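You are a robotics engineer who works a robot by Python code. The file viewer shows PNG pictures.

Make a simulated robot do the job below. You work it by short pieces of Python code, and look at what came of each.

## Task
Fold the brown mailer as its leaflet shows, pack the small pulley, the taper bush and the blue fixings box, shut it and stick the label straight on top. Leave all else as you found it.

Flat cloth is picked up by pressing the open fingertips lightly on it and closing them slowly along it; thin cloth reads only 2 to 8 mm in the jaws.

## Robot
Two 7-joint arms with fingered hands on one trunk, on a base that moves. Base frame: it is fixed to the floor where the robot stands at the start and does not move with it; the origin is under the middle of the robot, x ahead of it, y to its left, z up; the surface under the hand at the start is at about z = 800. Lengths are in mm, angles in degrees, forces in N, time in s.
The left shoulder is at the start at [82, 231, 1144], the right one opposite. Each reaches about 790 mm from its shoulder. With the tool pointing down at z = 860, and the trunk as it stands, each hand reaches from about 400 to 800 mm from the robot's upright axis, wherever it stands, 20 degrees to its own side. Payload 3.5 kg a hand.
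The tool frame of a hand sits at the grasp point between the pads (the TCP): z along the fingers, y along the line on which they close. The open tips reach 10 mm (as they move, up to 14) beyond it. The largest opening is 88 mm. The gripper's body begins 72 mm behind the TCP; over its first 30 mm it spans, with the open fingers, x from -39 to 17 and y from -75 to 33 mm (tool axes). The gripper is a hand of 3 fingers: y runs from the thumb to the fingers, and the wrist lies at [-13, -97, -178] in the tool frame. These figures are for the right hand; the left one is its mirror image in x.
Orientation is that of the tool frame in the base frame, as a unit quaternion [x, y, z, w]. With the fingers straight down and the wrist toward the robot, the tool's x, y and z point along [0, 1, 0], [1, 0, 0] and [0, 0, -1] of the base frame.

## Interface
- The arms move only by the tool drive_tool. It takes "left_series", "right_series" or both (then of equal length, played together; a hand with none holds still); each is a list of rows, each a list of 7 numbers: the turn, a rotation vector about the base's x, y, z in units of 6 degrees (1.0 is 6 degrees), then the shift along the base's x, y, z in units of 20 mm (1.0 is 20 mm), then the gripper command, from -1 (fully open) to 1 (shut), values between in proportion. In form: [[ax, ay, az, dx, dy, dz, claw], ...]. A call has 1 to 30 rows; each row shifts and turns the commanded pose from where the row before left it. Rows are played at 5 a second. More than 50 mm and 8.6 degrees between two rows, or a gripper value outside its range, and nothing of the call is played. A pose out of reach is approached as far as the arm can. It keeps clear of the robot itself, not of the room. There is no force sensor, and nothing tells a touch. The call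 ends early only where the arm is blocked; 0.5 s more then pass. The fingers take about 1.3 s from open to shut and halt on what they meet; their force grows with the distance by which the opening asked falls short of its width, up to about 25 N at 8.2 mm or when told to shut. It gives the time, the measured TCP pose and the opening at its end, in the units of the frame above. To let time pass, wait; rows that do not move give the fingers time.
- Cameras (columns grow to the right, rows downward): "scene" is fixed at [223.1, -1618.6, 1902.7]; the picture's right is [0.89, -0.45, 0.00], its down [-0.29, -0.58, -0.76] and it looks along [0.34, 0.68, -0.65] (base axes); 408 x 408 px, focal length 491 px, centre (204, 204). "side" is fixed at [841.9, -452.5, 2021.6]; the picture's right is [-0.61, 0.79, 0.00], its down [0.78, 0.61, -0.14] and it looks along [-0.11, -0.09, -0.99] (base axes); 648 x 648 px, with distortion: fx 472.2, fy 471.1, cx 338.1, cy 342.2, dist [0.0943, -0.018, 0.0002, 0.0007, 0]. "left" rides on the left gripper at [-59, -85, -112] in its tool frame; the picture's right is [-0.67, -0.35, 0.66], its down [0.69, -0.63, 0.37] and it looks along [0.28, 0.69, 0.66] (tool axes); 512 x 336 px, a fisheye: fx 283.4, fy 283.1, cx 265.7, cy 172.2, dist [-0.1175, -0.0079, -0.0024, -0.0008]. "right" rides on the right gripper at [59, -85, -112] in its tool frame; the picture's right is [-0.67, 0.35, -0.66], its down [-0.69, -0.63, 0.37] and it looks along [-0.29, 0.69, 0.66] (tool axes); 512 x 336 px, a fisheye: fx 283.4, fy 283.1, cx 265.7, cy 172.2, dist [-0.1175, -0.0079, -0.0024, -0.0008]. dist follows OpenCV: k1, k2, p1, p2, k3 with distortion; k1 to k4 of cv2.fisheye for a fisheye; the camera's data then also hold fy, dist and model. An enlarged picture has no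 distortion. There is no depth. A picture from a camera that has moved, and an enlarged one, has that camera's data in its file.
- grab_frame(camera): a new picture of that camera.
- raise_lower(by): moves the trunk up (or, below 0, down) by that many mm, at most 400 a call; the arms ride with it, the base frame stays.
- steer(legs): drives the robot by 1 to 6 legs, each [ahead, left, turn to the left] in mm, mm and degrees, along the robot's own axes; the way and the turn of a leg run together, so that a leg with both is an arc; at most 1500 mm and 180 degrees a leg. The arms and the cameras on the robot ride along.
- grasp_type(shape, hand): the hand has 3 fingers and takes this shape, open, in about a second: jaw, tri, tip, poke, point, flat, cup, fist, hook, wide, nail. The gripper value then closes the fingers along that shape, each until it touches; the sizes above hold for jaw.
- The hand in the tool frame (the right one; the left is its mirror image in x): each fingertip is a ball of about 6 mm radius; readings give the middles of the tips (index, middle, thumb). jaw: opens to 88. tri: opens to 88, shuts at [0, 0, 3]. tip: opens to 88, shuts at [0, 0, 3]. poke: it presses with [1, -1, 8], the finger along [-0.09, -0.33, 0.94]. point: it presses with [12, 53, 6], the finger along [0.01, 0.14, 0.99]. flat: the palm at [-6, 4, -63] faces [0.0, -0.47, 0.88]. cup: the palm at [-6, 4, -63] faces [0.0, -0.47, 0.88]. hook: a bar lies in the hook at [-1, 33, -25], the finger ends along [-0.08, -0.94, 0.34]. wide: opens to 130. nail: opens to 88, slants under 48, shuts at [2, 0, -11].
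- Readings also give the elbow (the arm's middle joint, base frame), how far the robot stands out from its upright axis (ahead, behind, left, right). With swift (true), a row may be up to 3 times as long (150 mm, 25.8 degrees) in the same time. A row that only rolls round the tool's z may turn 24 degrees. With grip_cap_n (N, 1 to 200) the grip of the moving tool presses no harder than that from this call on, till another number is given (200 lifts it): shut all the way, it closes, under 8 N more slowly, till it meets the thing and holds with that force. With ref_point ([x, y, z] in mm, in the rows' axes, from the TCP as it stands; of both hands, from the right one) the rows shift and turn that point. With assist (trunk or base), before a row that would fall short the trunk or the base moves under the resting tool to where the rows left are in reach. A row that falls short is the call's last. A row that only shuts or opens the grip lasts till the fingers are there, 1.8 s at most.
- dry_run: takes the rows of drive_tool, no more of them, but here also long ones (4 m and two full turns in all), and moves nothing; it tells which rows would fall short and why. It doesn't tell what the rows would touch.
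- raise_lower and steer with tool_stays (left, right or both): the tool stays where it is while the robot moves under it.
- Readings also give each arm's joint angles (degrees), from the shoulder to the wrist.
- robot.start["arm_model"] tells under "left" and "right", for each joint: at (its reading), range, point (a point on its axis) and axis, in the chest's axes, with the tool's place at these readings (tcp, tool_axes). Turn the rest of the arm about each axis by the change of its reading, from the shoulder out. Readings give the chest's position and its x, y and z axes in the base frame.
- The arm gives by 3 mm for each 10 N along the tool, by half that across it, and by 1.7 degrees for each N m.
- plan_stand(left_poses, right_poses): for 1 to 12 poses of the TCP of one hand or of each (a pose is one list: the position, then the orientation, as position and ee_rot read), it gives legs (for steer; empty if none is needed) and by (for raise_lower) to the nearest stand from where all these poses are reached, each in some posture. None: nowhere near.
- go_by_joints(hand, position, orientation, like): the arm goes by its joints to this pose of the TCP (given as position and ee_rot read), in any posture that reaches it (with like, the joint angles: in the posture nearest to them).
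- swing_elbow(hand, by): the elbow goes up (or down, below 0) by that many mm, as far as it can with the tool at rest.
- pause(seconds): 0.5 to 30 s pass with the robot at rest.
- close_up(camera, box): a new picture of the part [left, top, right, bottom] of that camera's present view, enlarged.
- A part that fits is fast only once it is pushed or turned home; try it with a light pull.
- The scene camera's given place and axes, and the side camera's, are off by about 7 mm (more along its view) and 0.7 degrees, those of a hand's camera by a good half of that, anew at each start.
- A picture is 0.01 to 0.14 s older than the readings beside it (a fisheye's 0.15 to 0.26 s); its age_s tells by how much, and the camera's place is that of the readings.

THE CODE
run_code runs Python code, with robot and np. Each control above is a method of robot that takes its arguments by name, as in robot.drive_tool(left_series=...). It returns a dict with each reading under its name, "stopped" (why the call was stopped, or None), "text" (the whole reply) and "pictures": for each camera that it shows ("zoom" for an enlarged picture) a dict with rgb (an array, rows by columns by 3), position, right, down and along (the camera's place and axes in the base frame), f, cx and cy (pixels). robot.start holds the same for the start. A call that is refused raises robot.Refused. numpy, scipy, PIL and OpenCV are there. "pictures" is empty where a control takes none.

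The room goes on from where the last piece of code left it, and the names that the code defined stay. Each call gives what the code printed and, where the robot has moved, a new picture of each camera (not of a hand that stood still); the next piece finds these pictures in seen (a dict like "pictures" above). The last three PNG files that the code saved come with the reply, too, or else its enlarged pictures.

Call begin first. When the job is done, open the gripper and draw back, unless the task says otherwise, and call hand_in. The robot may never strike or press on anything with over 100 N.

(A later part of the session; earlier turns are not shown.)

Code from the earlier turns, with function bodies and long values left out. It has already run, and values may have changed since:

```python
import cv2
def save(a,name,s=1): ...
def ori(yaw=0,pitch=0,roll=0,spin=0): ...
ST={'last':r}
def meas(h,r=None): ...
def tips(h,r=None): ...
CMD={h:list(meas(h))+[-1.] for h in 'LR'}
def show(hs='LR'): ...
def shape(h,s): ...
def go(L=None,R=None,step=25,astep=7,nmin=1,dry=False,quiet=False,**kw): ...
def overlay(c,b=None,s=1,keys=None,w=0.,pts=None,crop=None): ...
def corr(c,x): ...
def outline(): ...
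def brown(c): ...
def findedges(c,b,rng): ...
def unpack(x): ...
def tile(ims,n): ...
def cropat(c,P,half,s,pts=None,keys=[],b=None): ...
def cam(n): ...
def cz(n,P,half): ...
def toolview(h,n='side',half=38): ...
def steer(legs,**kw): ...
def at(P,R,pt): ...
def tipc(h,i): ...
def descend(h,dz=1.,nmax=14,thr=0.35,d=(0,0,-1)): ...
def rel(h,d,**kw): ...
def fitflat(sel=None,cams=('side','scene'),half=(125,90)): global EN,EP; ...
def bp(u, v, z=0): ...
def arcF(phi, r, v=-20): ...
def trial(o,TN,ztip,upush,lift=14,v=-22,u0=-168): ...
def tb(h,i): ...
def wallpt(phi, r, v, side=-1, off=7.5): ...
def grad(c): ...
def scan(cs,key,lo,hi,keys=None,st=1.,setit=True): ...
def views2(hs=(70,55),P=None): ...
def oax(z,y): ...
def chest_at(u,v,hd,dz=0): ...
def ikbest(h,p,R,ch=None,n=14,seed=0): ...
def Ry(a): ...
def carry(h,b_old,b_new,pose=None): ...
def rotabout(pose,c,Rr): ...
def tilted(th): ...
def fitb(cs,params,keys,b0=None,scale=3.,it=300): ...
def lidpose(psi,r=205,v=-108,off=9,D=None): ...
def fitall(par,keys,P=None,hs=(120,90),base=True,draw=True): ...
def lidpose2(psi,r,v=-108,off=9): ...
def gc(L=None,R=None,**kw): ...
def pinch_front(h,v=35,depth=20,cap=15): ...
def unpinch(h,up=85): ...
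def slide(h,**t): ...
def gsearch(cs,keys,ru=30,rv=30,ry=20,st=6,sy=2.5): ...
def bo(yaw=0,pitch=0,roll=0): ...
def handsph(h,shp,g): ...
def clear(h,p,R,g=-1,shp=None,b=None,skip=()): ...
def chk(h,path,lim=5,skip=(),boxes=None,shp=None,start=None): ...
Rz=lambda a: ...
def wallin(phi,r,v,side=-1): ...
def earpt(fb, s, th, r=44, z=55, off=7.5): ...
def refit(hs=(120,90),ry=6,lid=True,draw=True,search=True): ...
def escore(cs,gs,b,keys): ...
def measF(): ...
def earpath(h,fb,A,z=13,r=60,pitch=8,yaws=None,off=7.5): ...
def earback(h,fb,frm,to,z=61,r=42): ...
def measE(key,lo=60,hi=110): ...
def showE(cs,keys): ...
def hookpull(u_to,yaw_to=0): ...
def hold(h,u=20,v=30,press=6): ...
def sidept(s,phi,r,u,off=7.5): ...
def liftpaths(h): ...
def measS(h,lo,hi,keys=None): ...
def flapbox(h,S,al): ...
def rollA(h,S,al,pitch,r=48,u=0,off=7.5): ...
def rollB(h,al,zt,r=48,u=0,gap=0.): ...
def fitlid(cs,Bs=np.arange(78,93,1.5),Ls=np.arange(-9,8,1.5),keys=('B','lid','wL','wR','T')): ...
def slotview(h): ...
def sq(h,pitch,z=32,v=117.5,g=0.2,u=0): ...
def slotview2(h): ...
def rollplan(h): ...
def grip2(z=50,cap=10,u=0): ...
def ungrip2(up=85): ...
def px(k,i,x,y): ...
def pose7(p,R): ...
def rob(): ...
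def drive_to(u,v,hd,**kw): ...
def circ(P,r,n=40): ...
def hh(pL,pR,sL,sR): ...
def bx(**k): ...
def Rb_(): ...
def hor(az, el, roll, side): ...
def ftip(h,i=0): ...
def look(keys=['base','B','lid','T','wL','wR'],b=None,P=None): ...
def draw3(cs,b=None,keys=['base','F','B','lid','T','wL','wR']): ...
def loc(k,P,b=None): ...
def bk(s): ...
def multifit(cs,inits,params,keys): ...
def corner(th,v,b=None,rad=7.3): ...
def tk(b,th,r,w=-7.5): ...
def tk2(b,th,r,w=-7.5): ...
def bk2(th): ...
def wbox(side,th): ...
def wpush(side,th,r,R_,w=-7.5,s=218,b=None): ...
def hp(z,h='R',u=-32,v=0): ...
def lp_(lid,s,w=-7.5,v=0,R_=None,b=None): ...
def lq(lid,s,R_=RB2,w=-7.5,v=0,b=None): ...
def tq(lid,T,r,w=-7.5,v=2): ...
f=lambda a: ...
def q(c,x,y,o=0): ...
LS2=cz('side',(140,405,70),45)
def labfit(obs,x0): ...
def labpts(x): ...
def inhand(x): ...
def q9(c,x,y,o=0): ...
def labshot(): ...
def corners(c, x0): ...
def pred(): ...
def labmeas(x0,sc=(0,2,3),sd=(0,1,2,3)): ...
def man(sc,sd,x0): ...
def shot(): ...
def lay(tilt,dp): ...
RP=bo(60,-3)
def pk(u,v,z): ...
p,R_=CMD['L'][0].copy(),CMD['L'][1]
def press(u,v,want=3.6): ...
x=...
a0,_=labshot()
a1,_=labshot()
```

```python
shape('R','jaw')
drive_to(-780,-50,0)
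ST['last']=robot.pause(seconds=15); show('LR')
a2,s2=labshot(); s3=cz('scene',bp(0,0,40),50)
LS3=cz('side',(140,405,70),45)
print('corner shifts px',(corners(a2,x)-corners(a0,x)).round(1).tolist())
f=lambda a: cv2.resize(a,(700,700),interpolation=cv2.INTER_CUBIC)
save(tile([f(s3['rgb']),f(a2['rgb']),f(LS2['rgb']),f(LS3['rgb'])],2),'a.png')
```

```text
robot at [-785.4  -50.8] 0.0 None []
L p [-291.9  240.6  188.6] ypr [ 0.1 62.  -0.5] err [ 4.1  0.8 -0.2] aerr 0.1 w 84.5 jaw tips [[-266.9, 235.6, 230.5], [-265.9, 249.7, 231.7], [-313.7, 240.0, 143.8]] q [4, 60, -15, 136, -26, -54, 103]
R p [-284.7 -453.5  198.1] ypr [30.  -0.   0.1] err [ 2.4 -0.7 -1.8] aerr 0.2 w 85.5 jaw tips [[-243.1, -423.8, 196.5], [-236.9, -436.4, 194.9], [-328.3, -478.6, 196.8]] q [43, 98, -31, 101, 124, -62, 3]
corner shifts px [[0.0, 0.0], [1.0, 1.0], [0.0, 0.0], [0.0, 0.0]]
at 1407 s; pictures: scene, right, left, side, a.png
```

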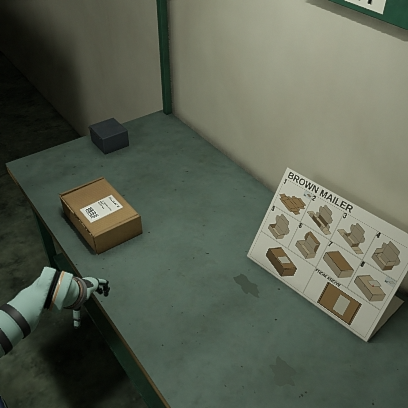

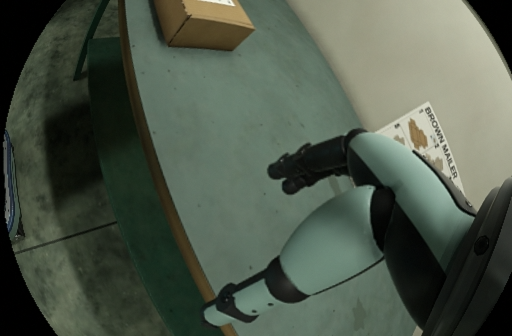

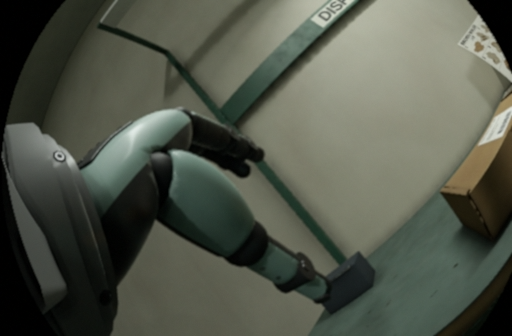

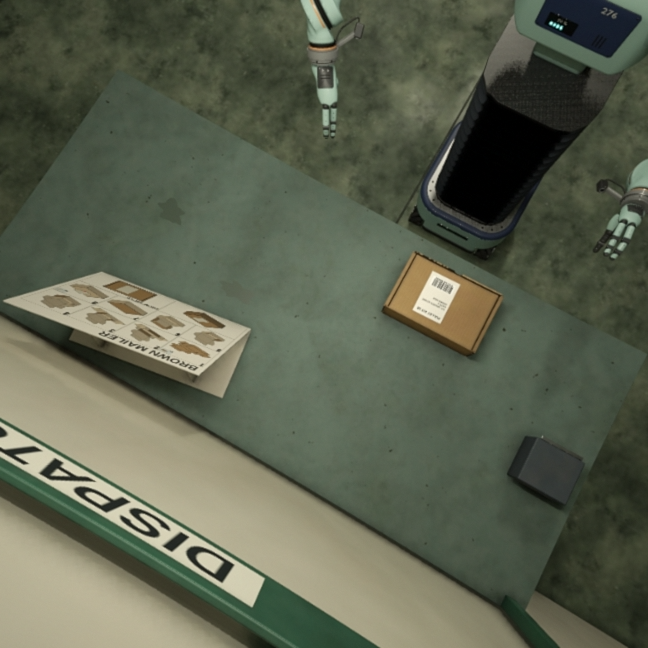

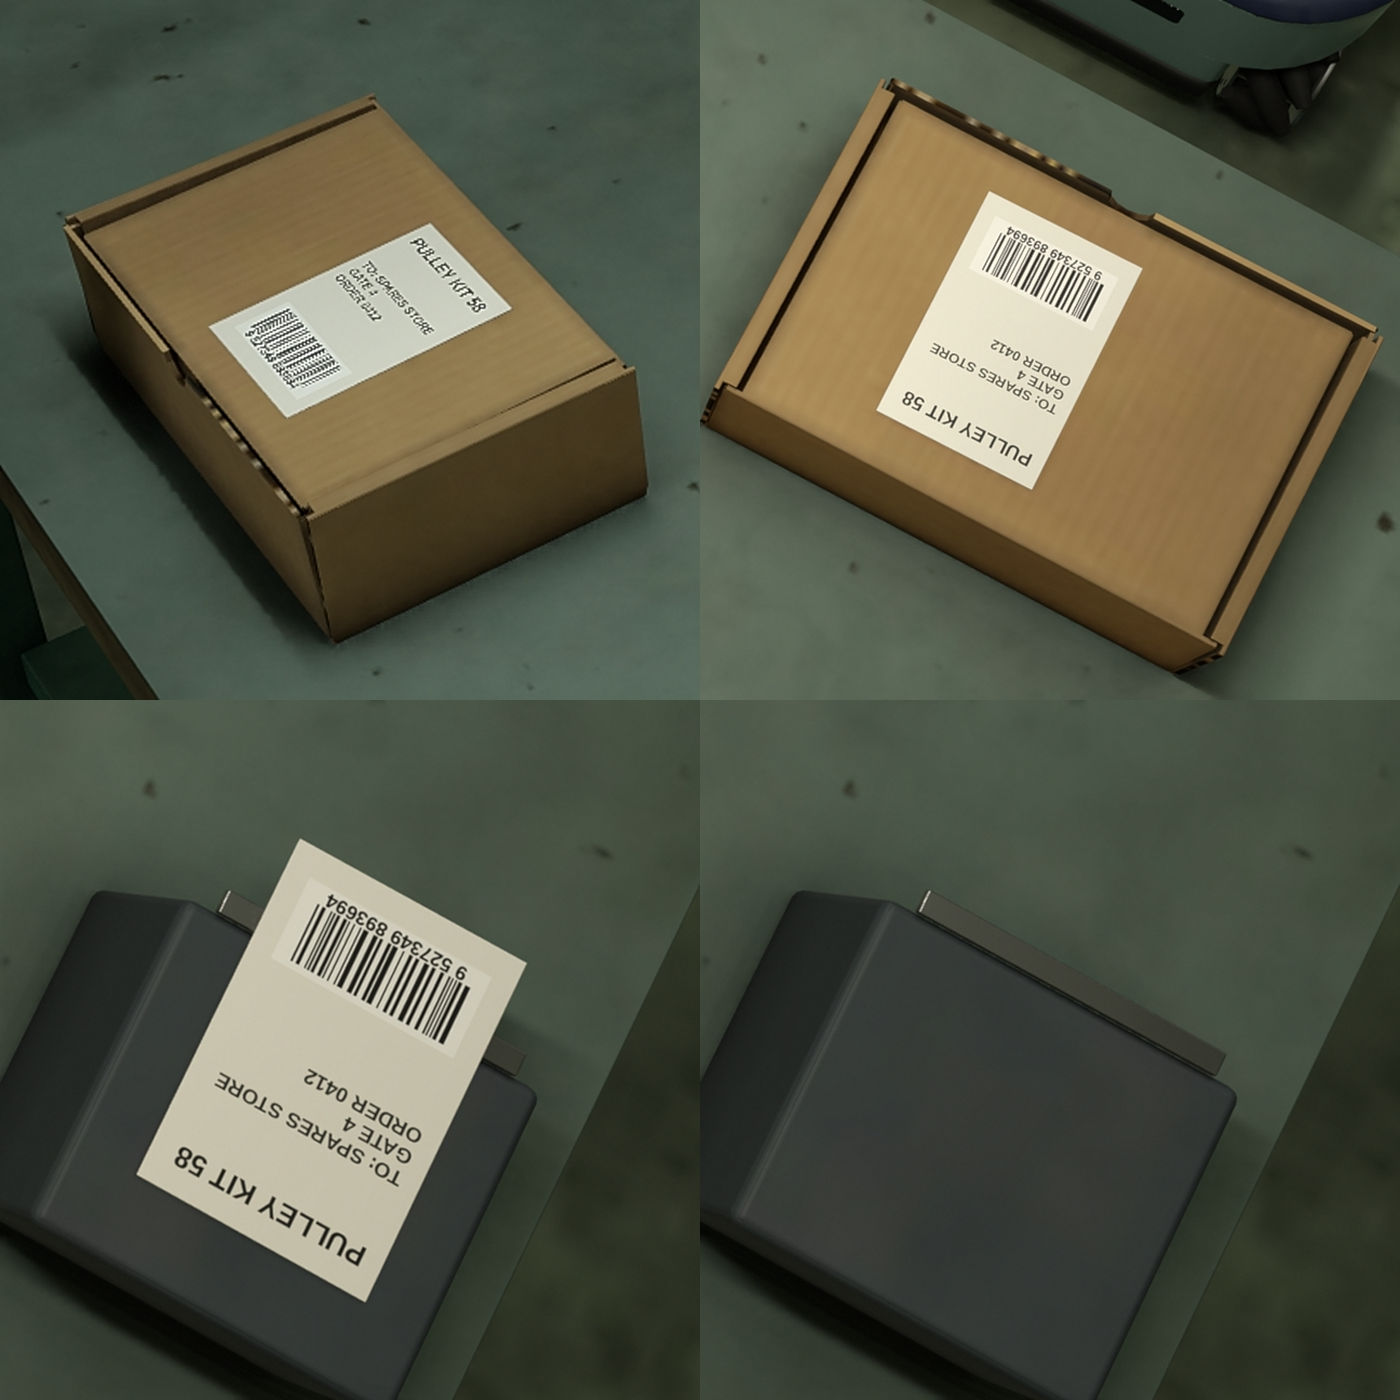

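Request:
hand_in()

```text
Handed in.
```

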